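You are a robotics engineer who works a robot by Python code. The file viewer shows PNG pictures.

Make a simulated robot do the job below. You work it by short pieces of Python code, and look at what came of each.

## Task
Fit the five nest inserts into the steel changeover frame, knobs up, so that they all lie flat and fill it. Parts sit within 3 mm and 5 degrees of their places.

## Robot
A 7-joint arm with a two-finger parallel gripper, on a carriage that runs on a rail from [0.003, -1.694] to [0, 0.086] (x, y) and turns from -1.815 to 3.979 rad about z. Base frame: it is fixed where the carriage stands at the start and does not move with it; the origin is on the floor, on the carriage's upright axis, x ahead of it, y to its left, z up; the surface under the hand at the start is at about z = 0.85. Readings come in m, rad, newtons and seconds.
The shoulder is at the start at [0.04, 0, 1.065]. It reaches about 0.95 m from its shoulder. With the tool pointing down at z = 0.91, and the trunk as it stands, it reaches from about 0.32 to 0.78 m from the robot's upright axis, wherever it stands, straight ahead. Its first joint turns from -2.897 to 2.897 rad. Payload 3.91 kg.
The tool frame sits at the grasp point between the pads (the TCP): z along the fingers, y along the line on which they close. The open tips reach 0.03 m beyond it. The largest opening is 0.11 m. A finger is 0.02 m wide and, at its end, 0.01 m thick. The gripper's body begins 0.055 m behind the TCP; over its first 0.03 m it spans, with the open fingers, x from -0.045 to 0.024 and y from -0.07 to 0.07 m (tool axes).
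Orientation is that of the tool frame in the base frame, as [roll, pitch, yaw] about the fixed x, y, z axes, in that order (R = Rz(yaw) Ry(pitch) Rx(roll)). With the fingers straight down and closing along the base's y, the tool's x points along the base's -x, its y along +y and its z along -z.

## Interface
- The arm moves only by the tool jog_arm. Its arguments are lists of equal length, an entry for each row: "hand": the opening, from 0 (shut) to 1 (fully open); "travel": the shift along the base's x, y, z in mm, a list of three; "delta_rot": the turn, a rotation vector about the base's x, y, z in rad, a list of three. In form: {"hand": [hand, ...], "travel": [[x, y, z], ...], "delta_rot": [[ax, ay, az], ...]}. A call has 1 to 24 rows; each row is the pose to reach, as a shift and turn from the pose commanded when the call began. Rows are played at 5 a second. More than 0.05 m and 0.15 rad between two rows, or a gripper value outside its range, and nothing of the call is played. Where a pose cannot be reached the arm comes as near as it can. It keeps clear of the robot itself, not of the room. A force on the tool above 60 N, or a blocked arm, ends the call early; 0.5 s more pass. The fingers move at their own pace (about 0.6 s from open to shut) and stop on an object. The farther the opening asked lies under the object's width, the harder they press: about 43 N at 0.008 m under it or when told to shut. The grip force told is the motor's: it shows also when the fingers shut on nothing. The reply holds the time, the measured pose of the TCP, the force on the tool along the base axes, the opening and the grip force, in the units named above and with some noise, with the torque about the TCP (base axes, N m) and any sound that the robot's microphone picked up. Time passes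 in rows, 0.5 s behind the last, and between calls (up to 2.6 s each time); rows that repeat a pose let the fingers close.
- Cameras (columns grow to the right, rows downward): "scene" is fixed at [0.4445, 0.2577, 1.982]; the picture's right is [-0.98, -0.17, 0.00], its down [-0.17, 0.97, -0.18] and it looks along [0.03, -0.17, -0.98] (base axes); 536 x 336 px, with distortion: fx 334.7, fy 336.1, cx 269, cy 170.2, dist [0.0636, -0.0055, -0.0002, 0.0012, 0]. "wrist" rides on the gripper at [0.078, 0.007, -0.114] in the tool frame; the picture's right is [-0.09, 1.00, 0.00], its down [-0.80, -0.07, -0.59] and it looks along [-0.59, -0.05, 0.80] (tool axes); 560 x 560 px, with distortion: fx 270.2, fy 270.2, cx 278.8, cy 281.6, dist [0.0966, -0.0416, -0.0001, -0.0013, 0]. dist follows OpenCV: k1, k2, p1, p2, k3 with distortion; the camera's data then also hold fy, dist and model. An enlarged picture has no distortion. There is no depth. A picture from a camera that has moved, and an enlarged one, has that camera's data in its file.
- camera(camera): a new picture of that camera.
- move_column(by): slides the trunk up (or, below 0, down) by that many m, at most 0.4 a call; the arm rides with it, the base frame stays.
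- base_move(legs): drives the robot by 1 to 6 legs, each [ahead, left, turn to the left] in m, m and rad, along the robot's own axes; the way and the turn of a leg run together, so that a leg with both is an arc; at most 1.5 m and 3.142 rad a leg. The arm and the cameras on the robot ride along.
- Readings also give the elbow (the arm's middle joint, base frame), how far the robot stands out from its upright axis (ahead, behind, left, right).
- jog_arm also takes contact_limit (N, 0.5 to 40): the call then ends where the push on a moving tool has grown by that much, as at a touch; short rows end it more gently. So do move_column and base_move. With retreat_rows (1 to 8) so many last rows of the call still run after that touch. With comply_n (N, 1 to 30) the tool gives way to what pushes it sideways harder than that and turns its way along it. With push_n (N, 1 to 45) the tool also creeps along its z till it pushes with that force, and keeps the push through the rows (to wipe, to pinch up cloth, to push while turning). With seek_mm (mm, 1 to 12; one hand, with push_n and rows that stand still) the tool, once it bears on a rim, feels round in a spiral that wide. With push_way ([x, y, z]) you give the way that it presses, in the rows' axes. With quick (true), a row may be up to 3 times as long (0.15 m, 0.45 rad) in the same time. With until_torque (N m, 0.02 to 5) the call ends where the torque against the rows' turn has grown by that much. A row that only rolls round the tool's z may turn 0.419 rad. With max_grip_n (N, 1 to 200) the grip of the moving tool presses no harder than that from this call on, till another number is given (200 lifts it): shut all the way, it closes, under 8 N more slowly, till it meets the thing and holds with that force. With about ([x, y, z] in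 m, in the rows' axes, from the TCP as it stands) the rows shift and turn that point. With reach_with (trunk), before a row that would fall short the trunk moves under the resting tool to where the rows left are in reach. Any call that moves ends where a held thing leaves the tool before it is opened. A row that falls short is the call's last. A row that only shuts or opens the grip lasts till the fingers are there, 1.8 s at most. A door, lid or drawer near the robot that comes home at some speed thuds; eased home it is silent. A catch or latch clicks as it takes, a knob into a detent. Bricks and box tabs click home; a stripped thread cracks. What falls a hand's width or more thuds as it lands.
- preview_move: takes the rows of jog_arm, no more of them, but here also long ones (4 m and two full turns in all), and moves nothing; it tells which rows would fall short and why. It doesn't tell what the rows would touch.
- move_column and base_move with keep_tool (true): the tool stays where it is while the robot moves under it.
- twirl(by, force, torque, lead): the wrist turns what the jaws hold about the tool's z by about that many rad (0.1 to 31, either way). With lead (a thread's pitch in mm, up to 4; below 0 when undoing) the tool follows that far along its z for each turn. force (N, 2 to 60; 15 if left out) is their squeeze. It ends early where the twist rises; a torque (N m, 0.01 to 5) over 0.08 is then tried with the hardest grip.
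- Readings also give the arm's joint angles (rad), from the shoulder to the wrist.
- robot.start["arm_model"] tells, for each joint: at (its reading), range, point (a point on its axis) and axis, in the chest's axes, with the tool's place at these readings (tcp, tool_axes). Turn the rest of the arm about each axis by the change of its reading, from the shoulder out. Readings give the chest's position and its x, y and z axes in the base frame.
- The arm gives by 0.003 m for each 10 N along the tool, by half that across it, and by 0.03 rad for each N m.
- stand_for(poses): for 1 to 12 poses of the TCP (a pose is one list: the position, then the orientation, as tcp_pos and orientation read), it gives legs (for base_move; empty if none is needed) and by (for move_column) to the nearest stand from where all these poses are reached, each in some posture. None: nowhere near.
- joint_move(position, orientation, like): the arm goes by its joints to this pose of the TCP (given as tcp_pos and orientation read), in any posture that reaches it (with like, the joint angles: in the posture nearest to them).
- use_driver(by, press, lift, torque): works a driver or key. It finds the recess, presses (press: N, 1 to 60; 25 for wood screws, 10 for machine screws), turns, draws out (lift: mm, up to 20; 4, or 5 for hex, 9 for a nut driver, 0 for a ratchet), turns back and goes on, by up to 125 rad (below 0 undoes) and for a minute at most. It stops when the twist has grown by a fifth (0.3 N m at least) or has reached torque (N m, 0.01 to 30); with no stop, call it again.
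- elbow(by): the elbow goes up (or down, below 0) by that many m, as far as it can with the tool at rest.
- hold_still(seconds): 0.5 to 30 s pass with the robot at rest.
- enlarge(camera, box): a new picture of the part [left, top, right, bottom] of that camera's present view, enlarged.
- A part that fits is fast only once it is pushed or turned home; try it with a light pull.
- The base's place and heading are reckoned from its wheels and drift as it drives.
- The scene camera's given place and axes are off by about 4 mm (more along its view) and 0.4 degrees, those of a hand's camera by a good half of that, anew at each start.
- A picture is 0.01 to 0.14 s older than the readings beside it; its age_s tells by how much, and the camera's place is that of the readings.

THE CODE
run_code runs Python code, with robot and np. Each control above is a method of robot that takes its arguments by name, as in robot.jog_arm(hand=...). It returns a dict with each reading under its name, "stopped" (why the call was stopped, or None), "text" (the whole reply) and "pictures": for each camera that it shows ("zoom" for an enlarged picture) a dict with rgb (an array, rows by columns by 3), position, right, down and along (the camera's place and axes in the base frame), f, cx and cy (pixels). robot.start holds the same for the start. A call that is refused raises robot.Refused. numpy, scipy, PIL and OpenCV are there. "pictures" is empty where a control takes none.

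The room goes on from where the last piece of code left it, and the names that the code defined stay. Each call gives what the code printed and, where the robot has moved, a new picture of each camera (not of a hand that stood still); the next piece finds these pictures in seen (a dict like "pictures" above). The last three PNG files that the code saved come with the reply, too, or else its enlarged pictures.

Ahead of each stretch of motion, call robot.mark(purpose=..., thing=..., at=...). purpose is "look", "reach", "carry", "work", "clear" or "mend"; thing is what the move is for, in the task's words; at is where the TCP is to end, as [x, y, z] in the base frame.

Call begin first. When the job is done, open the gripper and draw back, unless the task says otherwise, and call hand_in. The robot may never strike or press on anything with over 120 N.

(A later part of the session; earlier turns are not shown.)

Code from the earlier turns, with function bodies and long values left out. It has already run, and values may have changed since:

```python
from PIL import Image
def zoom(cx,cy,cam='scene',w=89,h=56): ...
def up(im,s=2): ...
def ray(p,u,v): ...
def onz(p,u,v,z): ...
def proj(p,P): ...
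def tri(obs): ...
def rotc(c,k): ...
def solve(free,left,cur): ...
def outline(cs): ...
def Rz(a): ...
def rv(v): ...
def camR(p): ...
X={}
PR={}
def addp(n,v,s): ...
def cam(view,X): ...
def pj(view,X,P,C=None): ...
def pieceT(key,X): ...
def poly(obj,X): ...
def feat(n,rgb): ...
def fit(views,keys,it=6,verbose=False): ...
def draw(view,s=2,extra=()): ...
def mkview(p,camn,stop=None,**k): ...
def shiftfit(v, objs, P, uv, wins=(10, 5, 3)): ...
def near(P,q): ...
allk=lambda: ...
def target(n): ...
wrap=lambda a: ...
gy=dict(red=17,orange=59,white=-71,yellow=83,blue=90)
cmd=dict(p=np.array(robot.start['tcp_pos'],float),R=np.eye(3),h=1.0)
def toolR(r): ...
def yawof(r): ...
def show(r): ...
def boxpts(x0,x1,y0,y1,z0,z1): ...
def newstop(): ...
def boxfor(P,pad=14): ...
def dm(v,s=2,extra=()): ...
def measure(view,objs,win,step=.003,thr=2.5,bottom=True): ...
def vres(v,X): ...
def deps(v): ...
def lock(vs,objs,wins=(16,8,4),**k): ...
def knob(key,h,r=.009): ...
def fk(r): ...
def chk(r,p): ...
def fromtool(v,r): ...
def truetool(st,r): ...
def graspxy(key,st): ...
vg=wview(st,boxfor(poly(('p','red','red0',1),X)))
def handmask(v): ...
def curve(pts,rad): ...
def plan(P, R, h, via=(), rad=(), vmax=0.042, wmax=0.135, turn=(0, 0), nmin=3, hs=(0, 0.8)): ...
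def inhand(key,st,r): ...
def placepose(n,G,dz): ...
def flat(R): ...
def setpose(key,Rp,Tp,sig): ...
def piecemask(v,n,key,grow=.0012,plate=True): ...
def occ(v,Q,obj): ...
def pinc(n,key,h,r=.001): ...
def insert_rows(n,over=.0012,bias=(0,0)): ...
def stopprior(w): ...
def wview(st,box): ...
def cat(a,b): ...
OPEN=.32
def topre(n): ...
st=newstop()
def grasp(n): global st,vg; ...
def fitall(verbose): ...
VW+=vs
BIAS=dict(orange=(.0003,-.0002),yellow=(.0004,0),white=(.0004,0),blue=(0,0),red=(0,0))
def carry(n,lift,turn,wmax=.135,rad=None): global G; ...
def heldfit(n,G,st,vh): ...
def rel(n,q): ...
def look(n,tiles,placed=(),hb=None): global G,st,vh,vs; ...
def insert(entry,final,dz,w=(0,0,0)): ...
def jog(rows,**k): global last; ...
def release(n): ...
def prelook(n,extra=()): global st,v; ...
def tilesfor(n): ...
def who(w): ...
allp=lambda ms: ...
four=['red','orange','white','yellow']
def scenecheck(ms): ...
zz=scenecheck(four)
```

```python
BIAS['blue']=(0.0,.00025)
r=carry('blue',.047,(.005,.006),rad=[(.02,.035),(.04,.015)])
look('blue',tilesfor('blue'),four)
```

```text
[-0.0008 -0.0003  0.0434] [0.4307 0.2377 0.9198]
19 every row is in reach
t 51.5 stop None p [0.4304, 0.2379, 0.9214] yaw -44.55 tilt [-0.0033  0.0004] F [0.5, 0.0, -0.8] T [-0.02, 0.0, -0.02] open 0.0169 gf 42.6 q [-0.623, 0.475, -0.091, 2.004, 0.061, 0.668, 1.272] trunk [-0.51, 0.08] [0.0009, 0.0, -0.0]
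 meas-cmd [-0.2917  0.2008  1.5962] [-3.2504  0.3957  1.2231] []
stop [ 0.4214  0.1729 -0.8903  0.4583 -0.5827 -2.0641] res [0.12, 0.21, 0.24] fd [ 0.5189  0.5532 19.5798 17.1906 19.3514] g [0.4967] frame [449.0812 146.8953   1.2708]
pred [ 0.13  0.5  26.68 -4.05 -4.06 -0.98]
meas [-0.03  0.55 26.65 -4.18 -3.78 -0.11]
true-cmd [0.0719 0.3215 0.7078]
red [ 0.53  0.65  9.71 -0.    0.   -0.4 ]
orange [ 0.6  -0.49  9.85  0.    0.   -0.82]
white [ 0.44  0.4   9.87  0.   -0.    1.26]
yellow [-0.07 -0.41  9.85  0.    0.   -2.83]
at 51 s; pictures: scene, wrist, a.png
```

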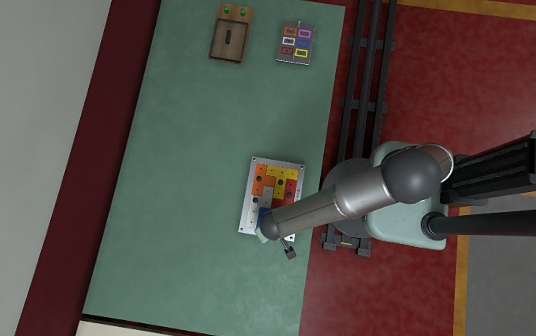

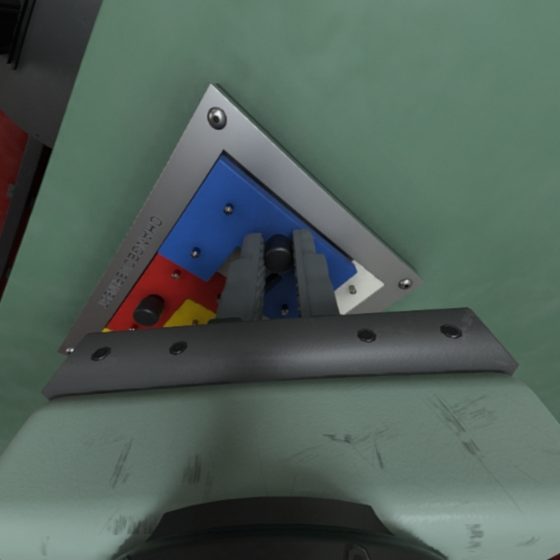

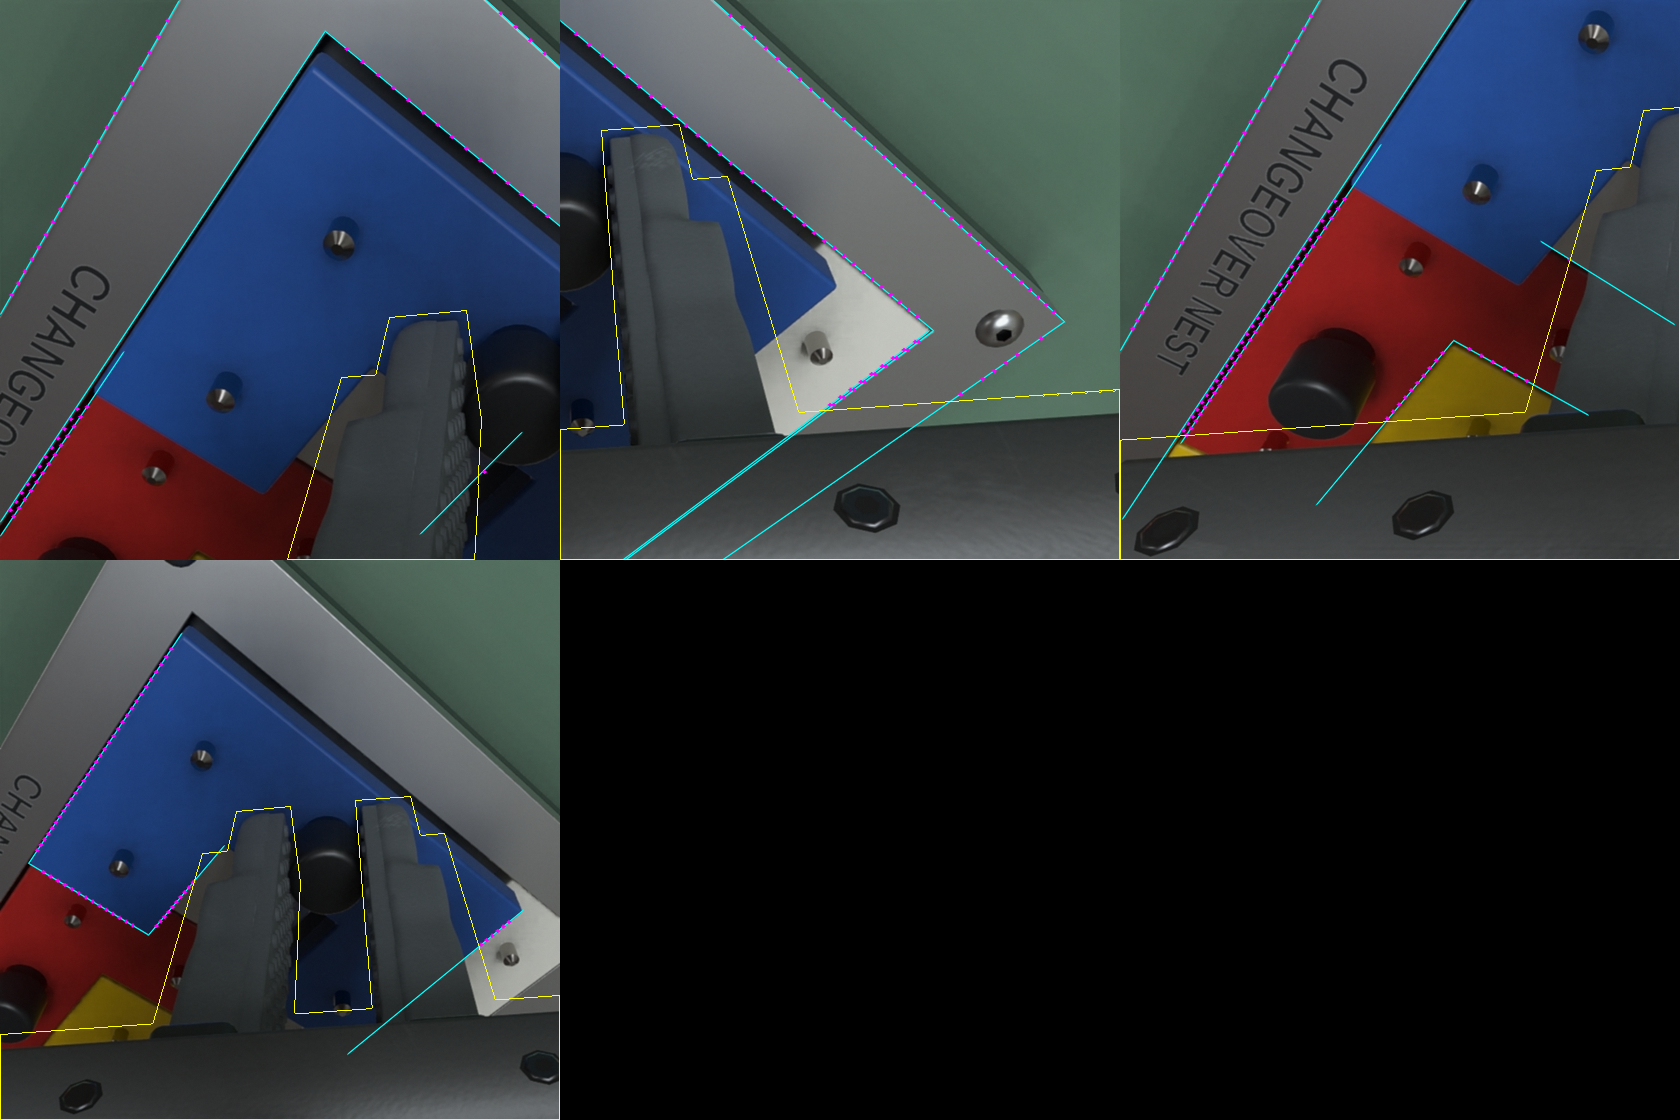

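```python
z=wview(st,[195,130,289,224]);z2=wview(st,[300,205,394,299])
ex=[poly(('p','blue','blueh',0),X),poly(('f','in'),X)]+pinc('blue','blueh',.007)+pinc('white','whitep',.007)
Image.fromarray(np.clip(np.hstack([draw(z,2,ex),up(z['pic']['rgb'],2)])*1.5,0,255).astype(np.uint8)).save('c1.png')
Image.fromarray(np.clip(draw(z2,2,ex)*1.2,0,255).astype(np.uint8)).save('c2.png')
print(cam(z,X)[1],cmd['p'])
```

```text
[0.3791 0.299  1.0344] [0.4307 0.2377 0.9198]
at 51 s; pictures: c2.png
```

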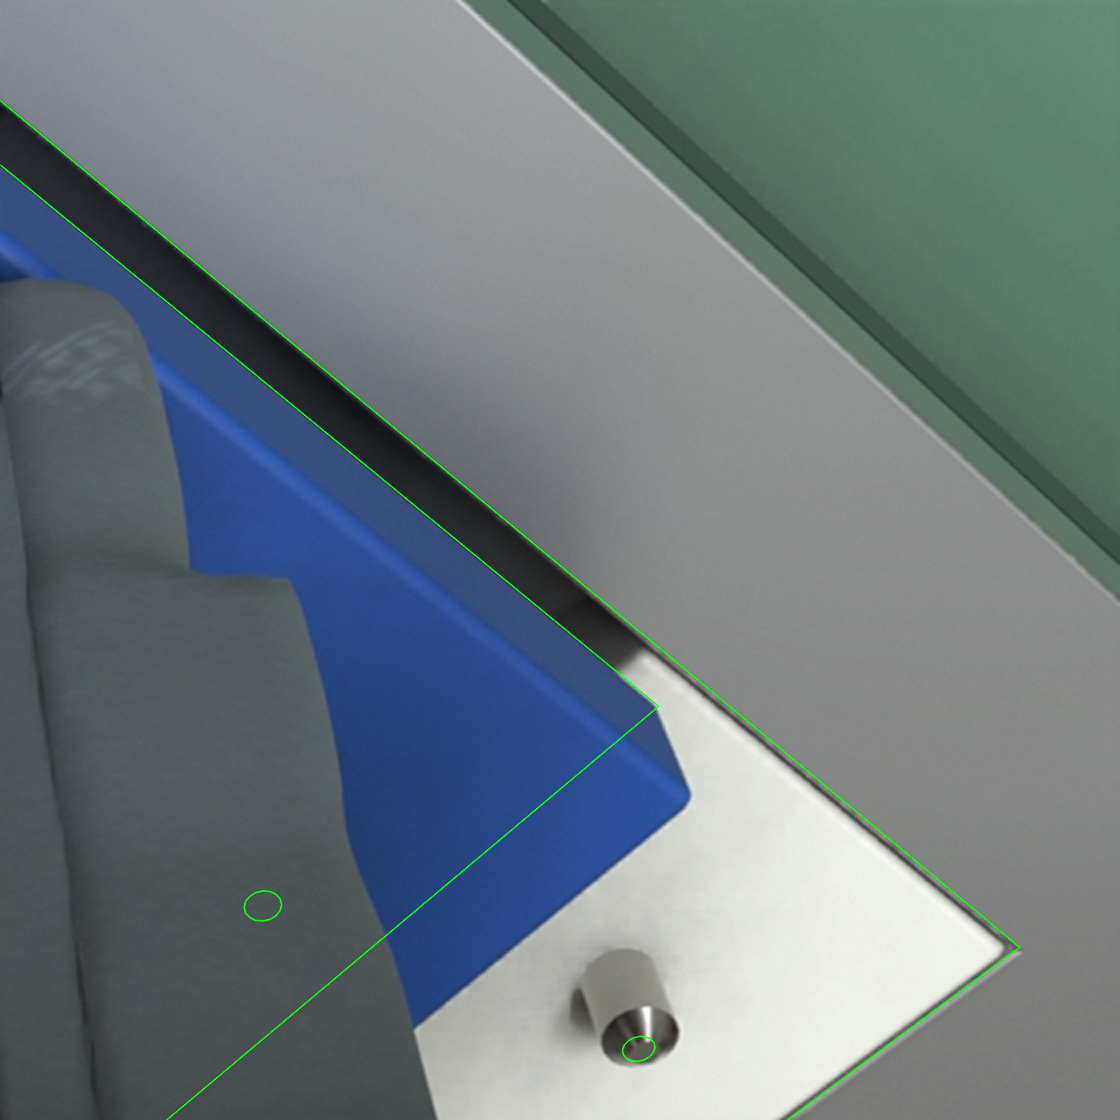

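```python
r=insert((0,0),(0,0),-17)
look('blue',tilesfor('blue'),four)
```

```text
t 52.8 stop None p [0.4311, 0.2381, 0.9035] yaw -44.55 tilt [-0.0033  0.0004] F [-0.2, -1.1, -0.9] T [0.0, -0.03, 0.01] open 0.0169 gf 43.1 q [-0.62, 0.51, -0.086, 2.009, 0.066, 0.628, 1.267] trunk [-0.51, 0.08] [0.0009, 0.0, -0.0]
 meas-cmd [0.4083 0.4008 0.6962] [-3.2504  0.3957  1.2231] []
stop [-0.0528 -0.2879 -2.009   0.5385  0.0604 -1.6554] res [0.15, 0.11, 0.21] fd [ 0.5217  0.5614 19.5879 17.1896 19.3973] g [0.4935] frame [449.0753 146.9075   1.2495]
pred [ 0.27  0.28  7.56 -3.88 -3.42 -0.8 ]
meas [ 0.12  0.26  7.59 -3.82 -3.58  0.13]
true-cmd [ 0.2491  0.0905 -1.3483]
red [ 0.2   0.63  9.9  -0.   -0.   -0.94]
orange [ 0.62 -0.51  9.9   0.    0.   -0.8 ]
white [-0.04  0.39  9.82 -0.    0.    5.48]
yellow [-0.07 -0.43  9.9   0.    0.   -2.81]
at 53 s; pictures: scene, wrist, a.png
```

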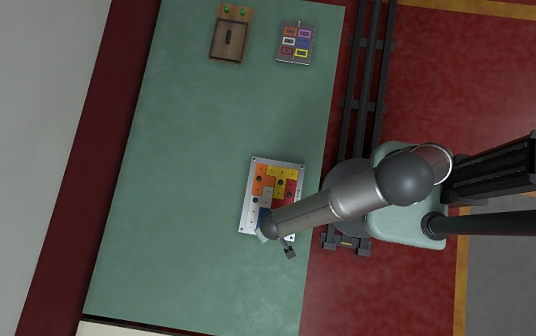

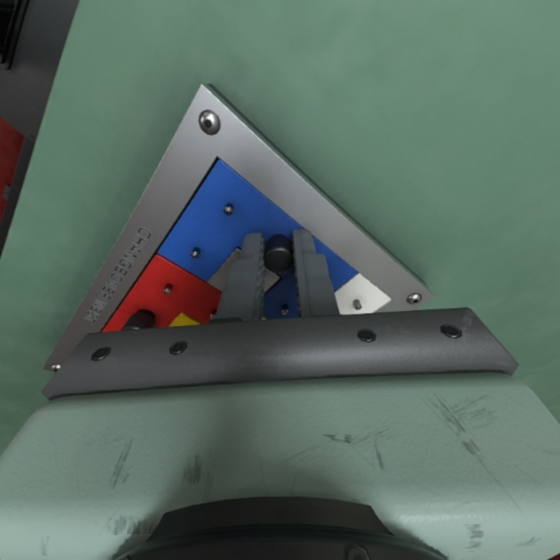

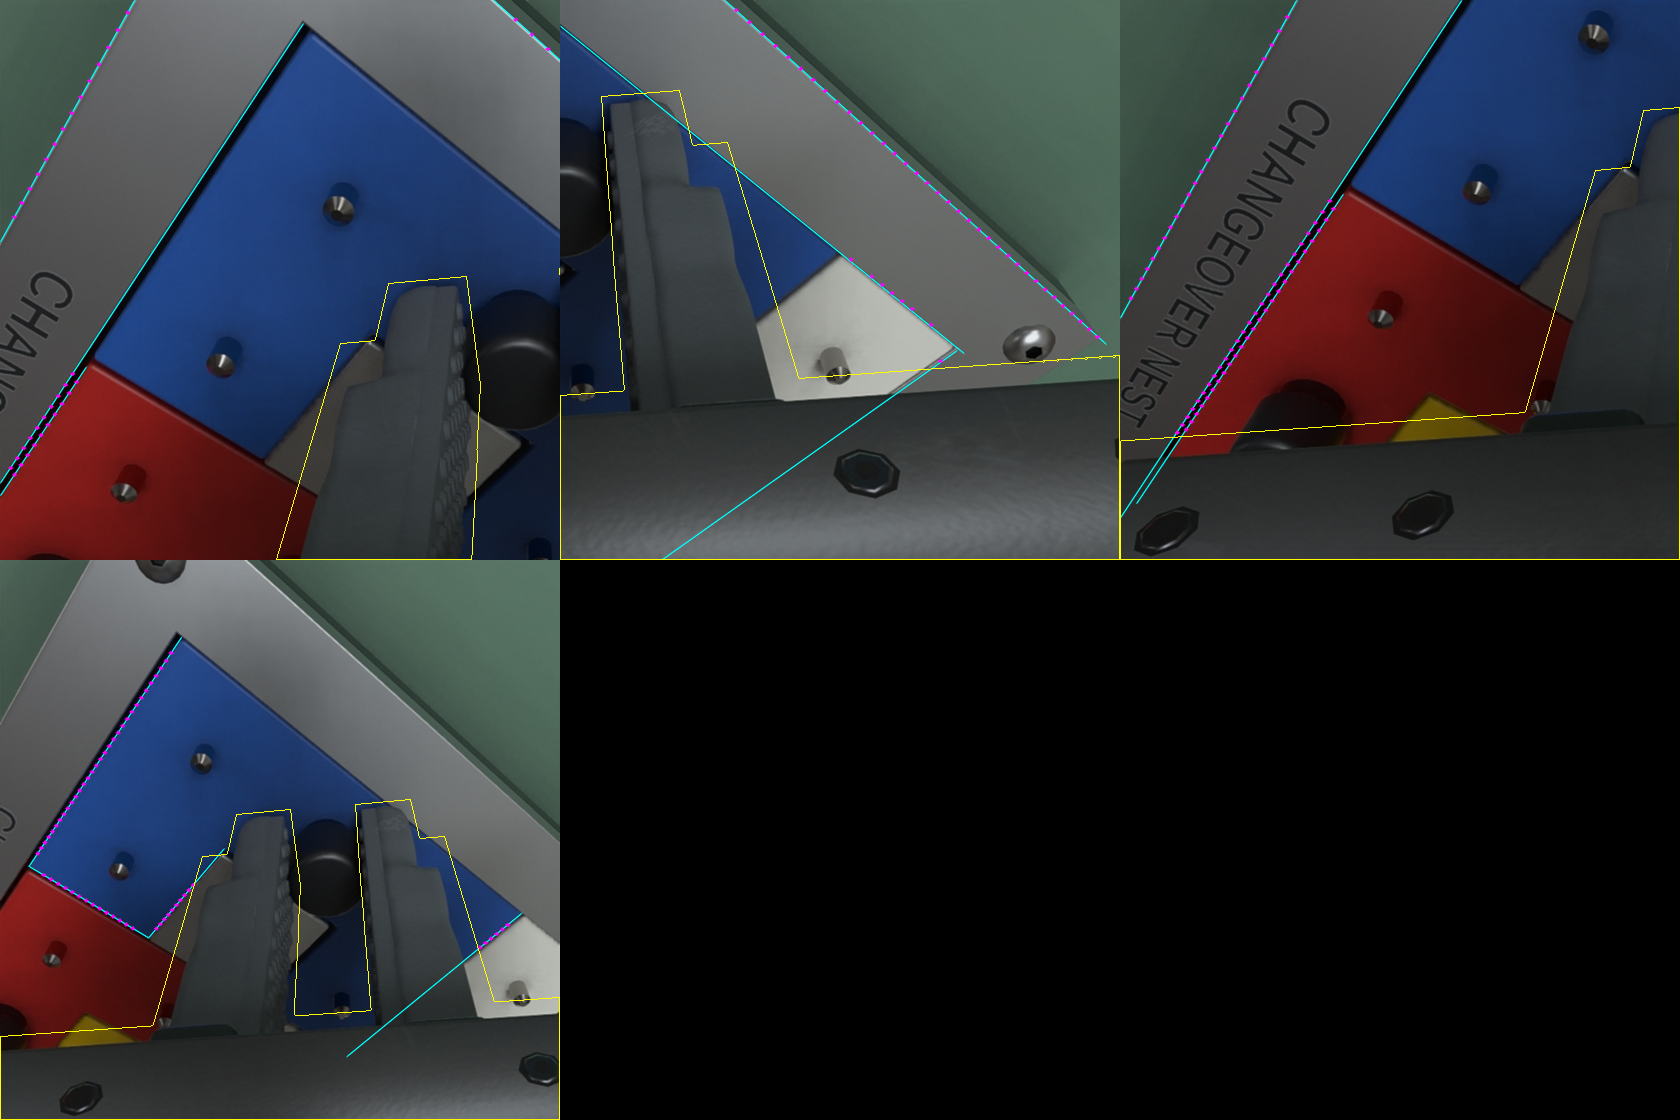

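```python
VW=[w for w in VW if w['stop']!=st]
q=X['blueh'];addp('bluep',[q[0],q[1],.0097,0,0,q[5]],np.array([.001,.001,2e-4,1e-4,1e-4,.01]))
end=[.385,.36,1.03]
robot.mark(purpose='clear',thing='blue nest insert',at=end)
r=jog(dict(hand=[OPEN],travel=[[0,0,0]],delta_rot=[[0,0,0]]));assert r['opening']>.03
rows=plan(end,cmd['R'],1.0,via=[[*cmd['p'][:2],.985]],rad=[(.05,.06)],hs=(.3,1))
print(robot.preview_move(**rows)['text'])
r=jog(rows)
five=four+['blue']
fitall(False)
zz=scenecheck(five)
Image.fromarray(np.vstack([draw(dict(w,m=[]),2,allp(five)) for w in zz])).save('b.png')
st=newstop();vfin=wview(st,boxfor(poly(('f','out'),X)))
Image.fromarray(up(vfin['pic']['rgb'],2)).save('a.png')
```

```text
t 53.3 stop None p [0.4319, 0.2388, 0.9021] yaw -44.55 tilt [-0.0033  0.0004] F [-0.8, -0.6, 1.6] T [0.02, -0.04, 0.02] open 0.0356 gf 0.0 q [-0.618, 0.511, -0.086, 2.009, 0.068, 0.627, 1.267] trunk [-0.51, 0.08] [0.0009, 0.0, -0.0]
 meas-cmd [ 1.2083  1.1008 -0.7038] [-3.2504  0.3957  1.2231] []
every row is in reach
t 55.2 stop None p [0.3848, 0.3583, 1.0304] yaw -44.55 tilt [-0.0039 -0.0017] F [-0.3, -0.1, 0.2] T [-0.01, 0.04, 0.03] open 0.1101 gf 0.0 q [-0.848, 0.384, -0.051, 1.773, 0.016, 0.986, 1.573] trunk [-0.51, 0.08] [0.0009, 0.0, -0.0]
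 meas-cmd [-0.2 -1.7  0.4] [-3.9423 -1.7307  1.2225] []
red [ 0.53  0.09  9.7  -0.    0.   -0.36]
orange [ 0.57 -0.49  9.7  -0.   -0.   -0.75]
white [0.27 0.4  9.7  0.   0.   2.9 ]
yellow [-0.12 -0.42  9.7  -0.    0.   -2.77]
blue [ 0.5   0.46  9.7  -0.    0.    1.17]
at 55 s; pictures: scene, wrist, b.png, a.png
```

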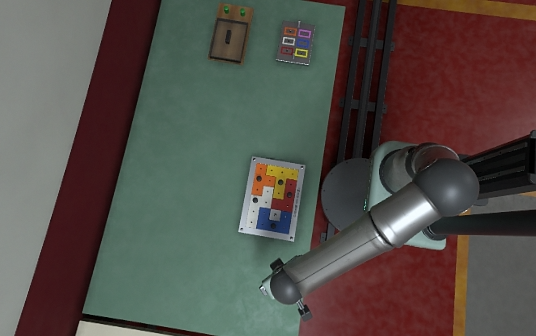

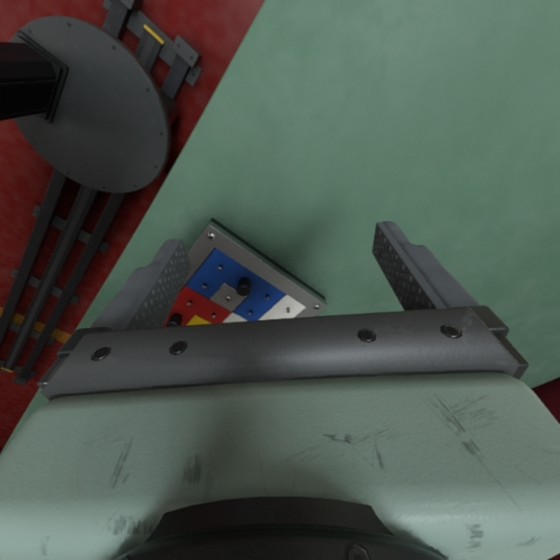

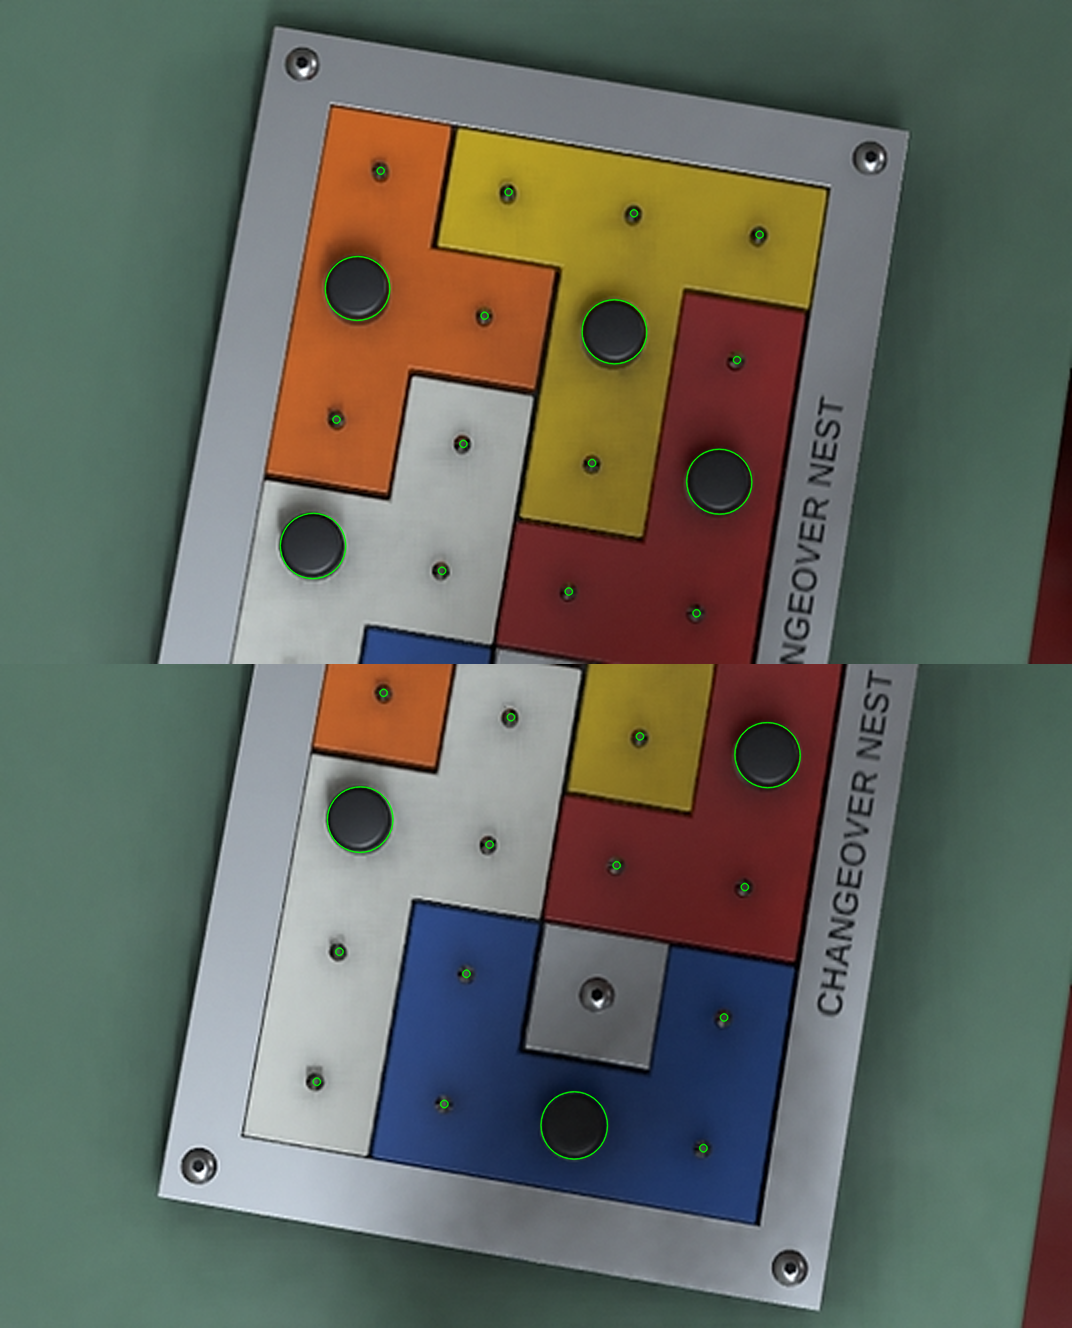

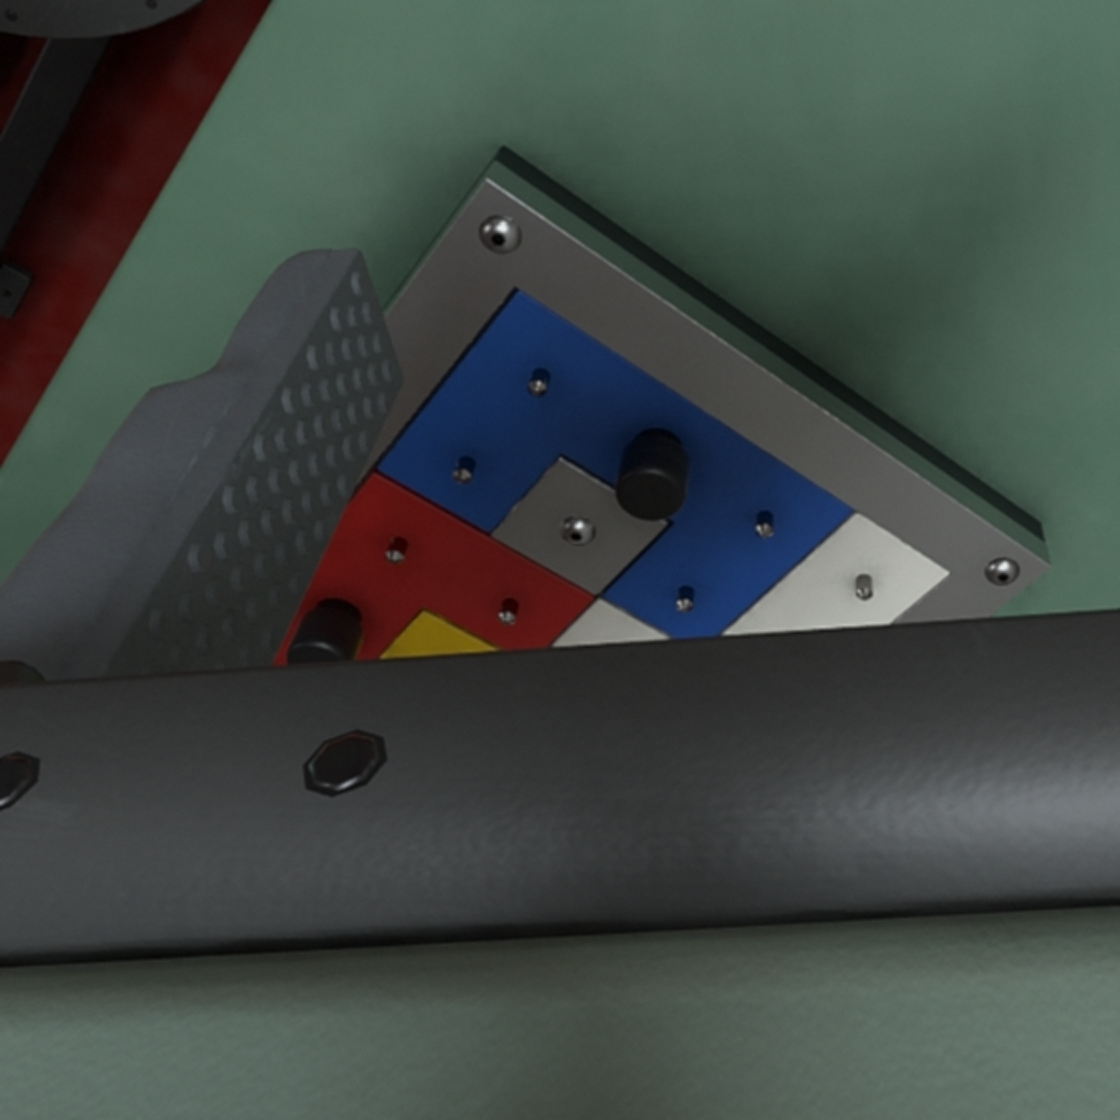

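Request:
hand_in()

```text
Handed in.
```

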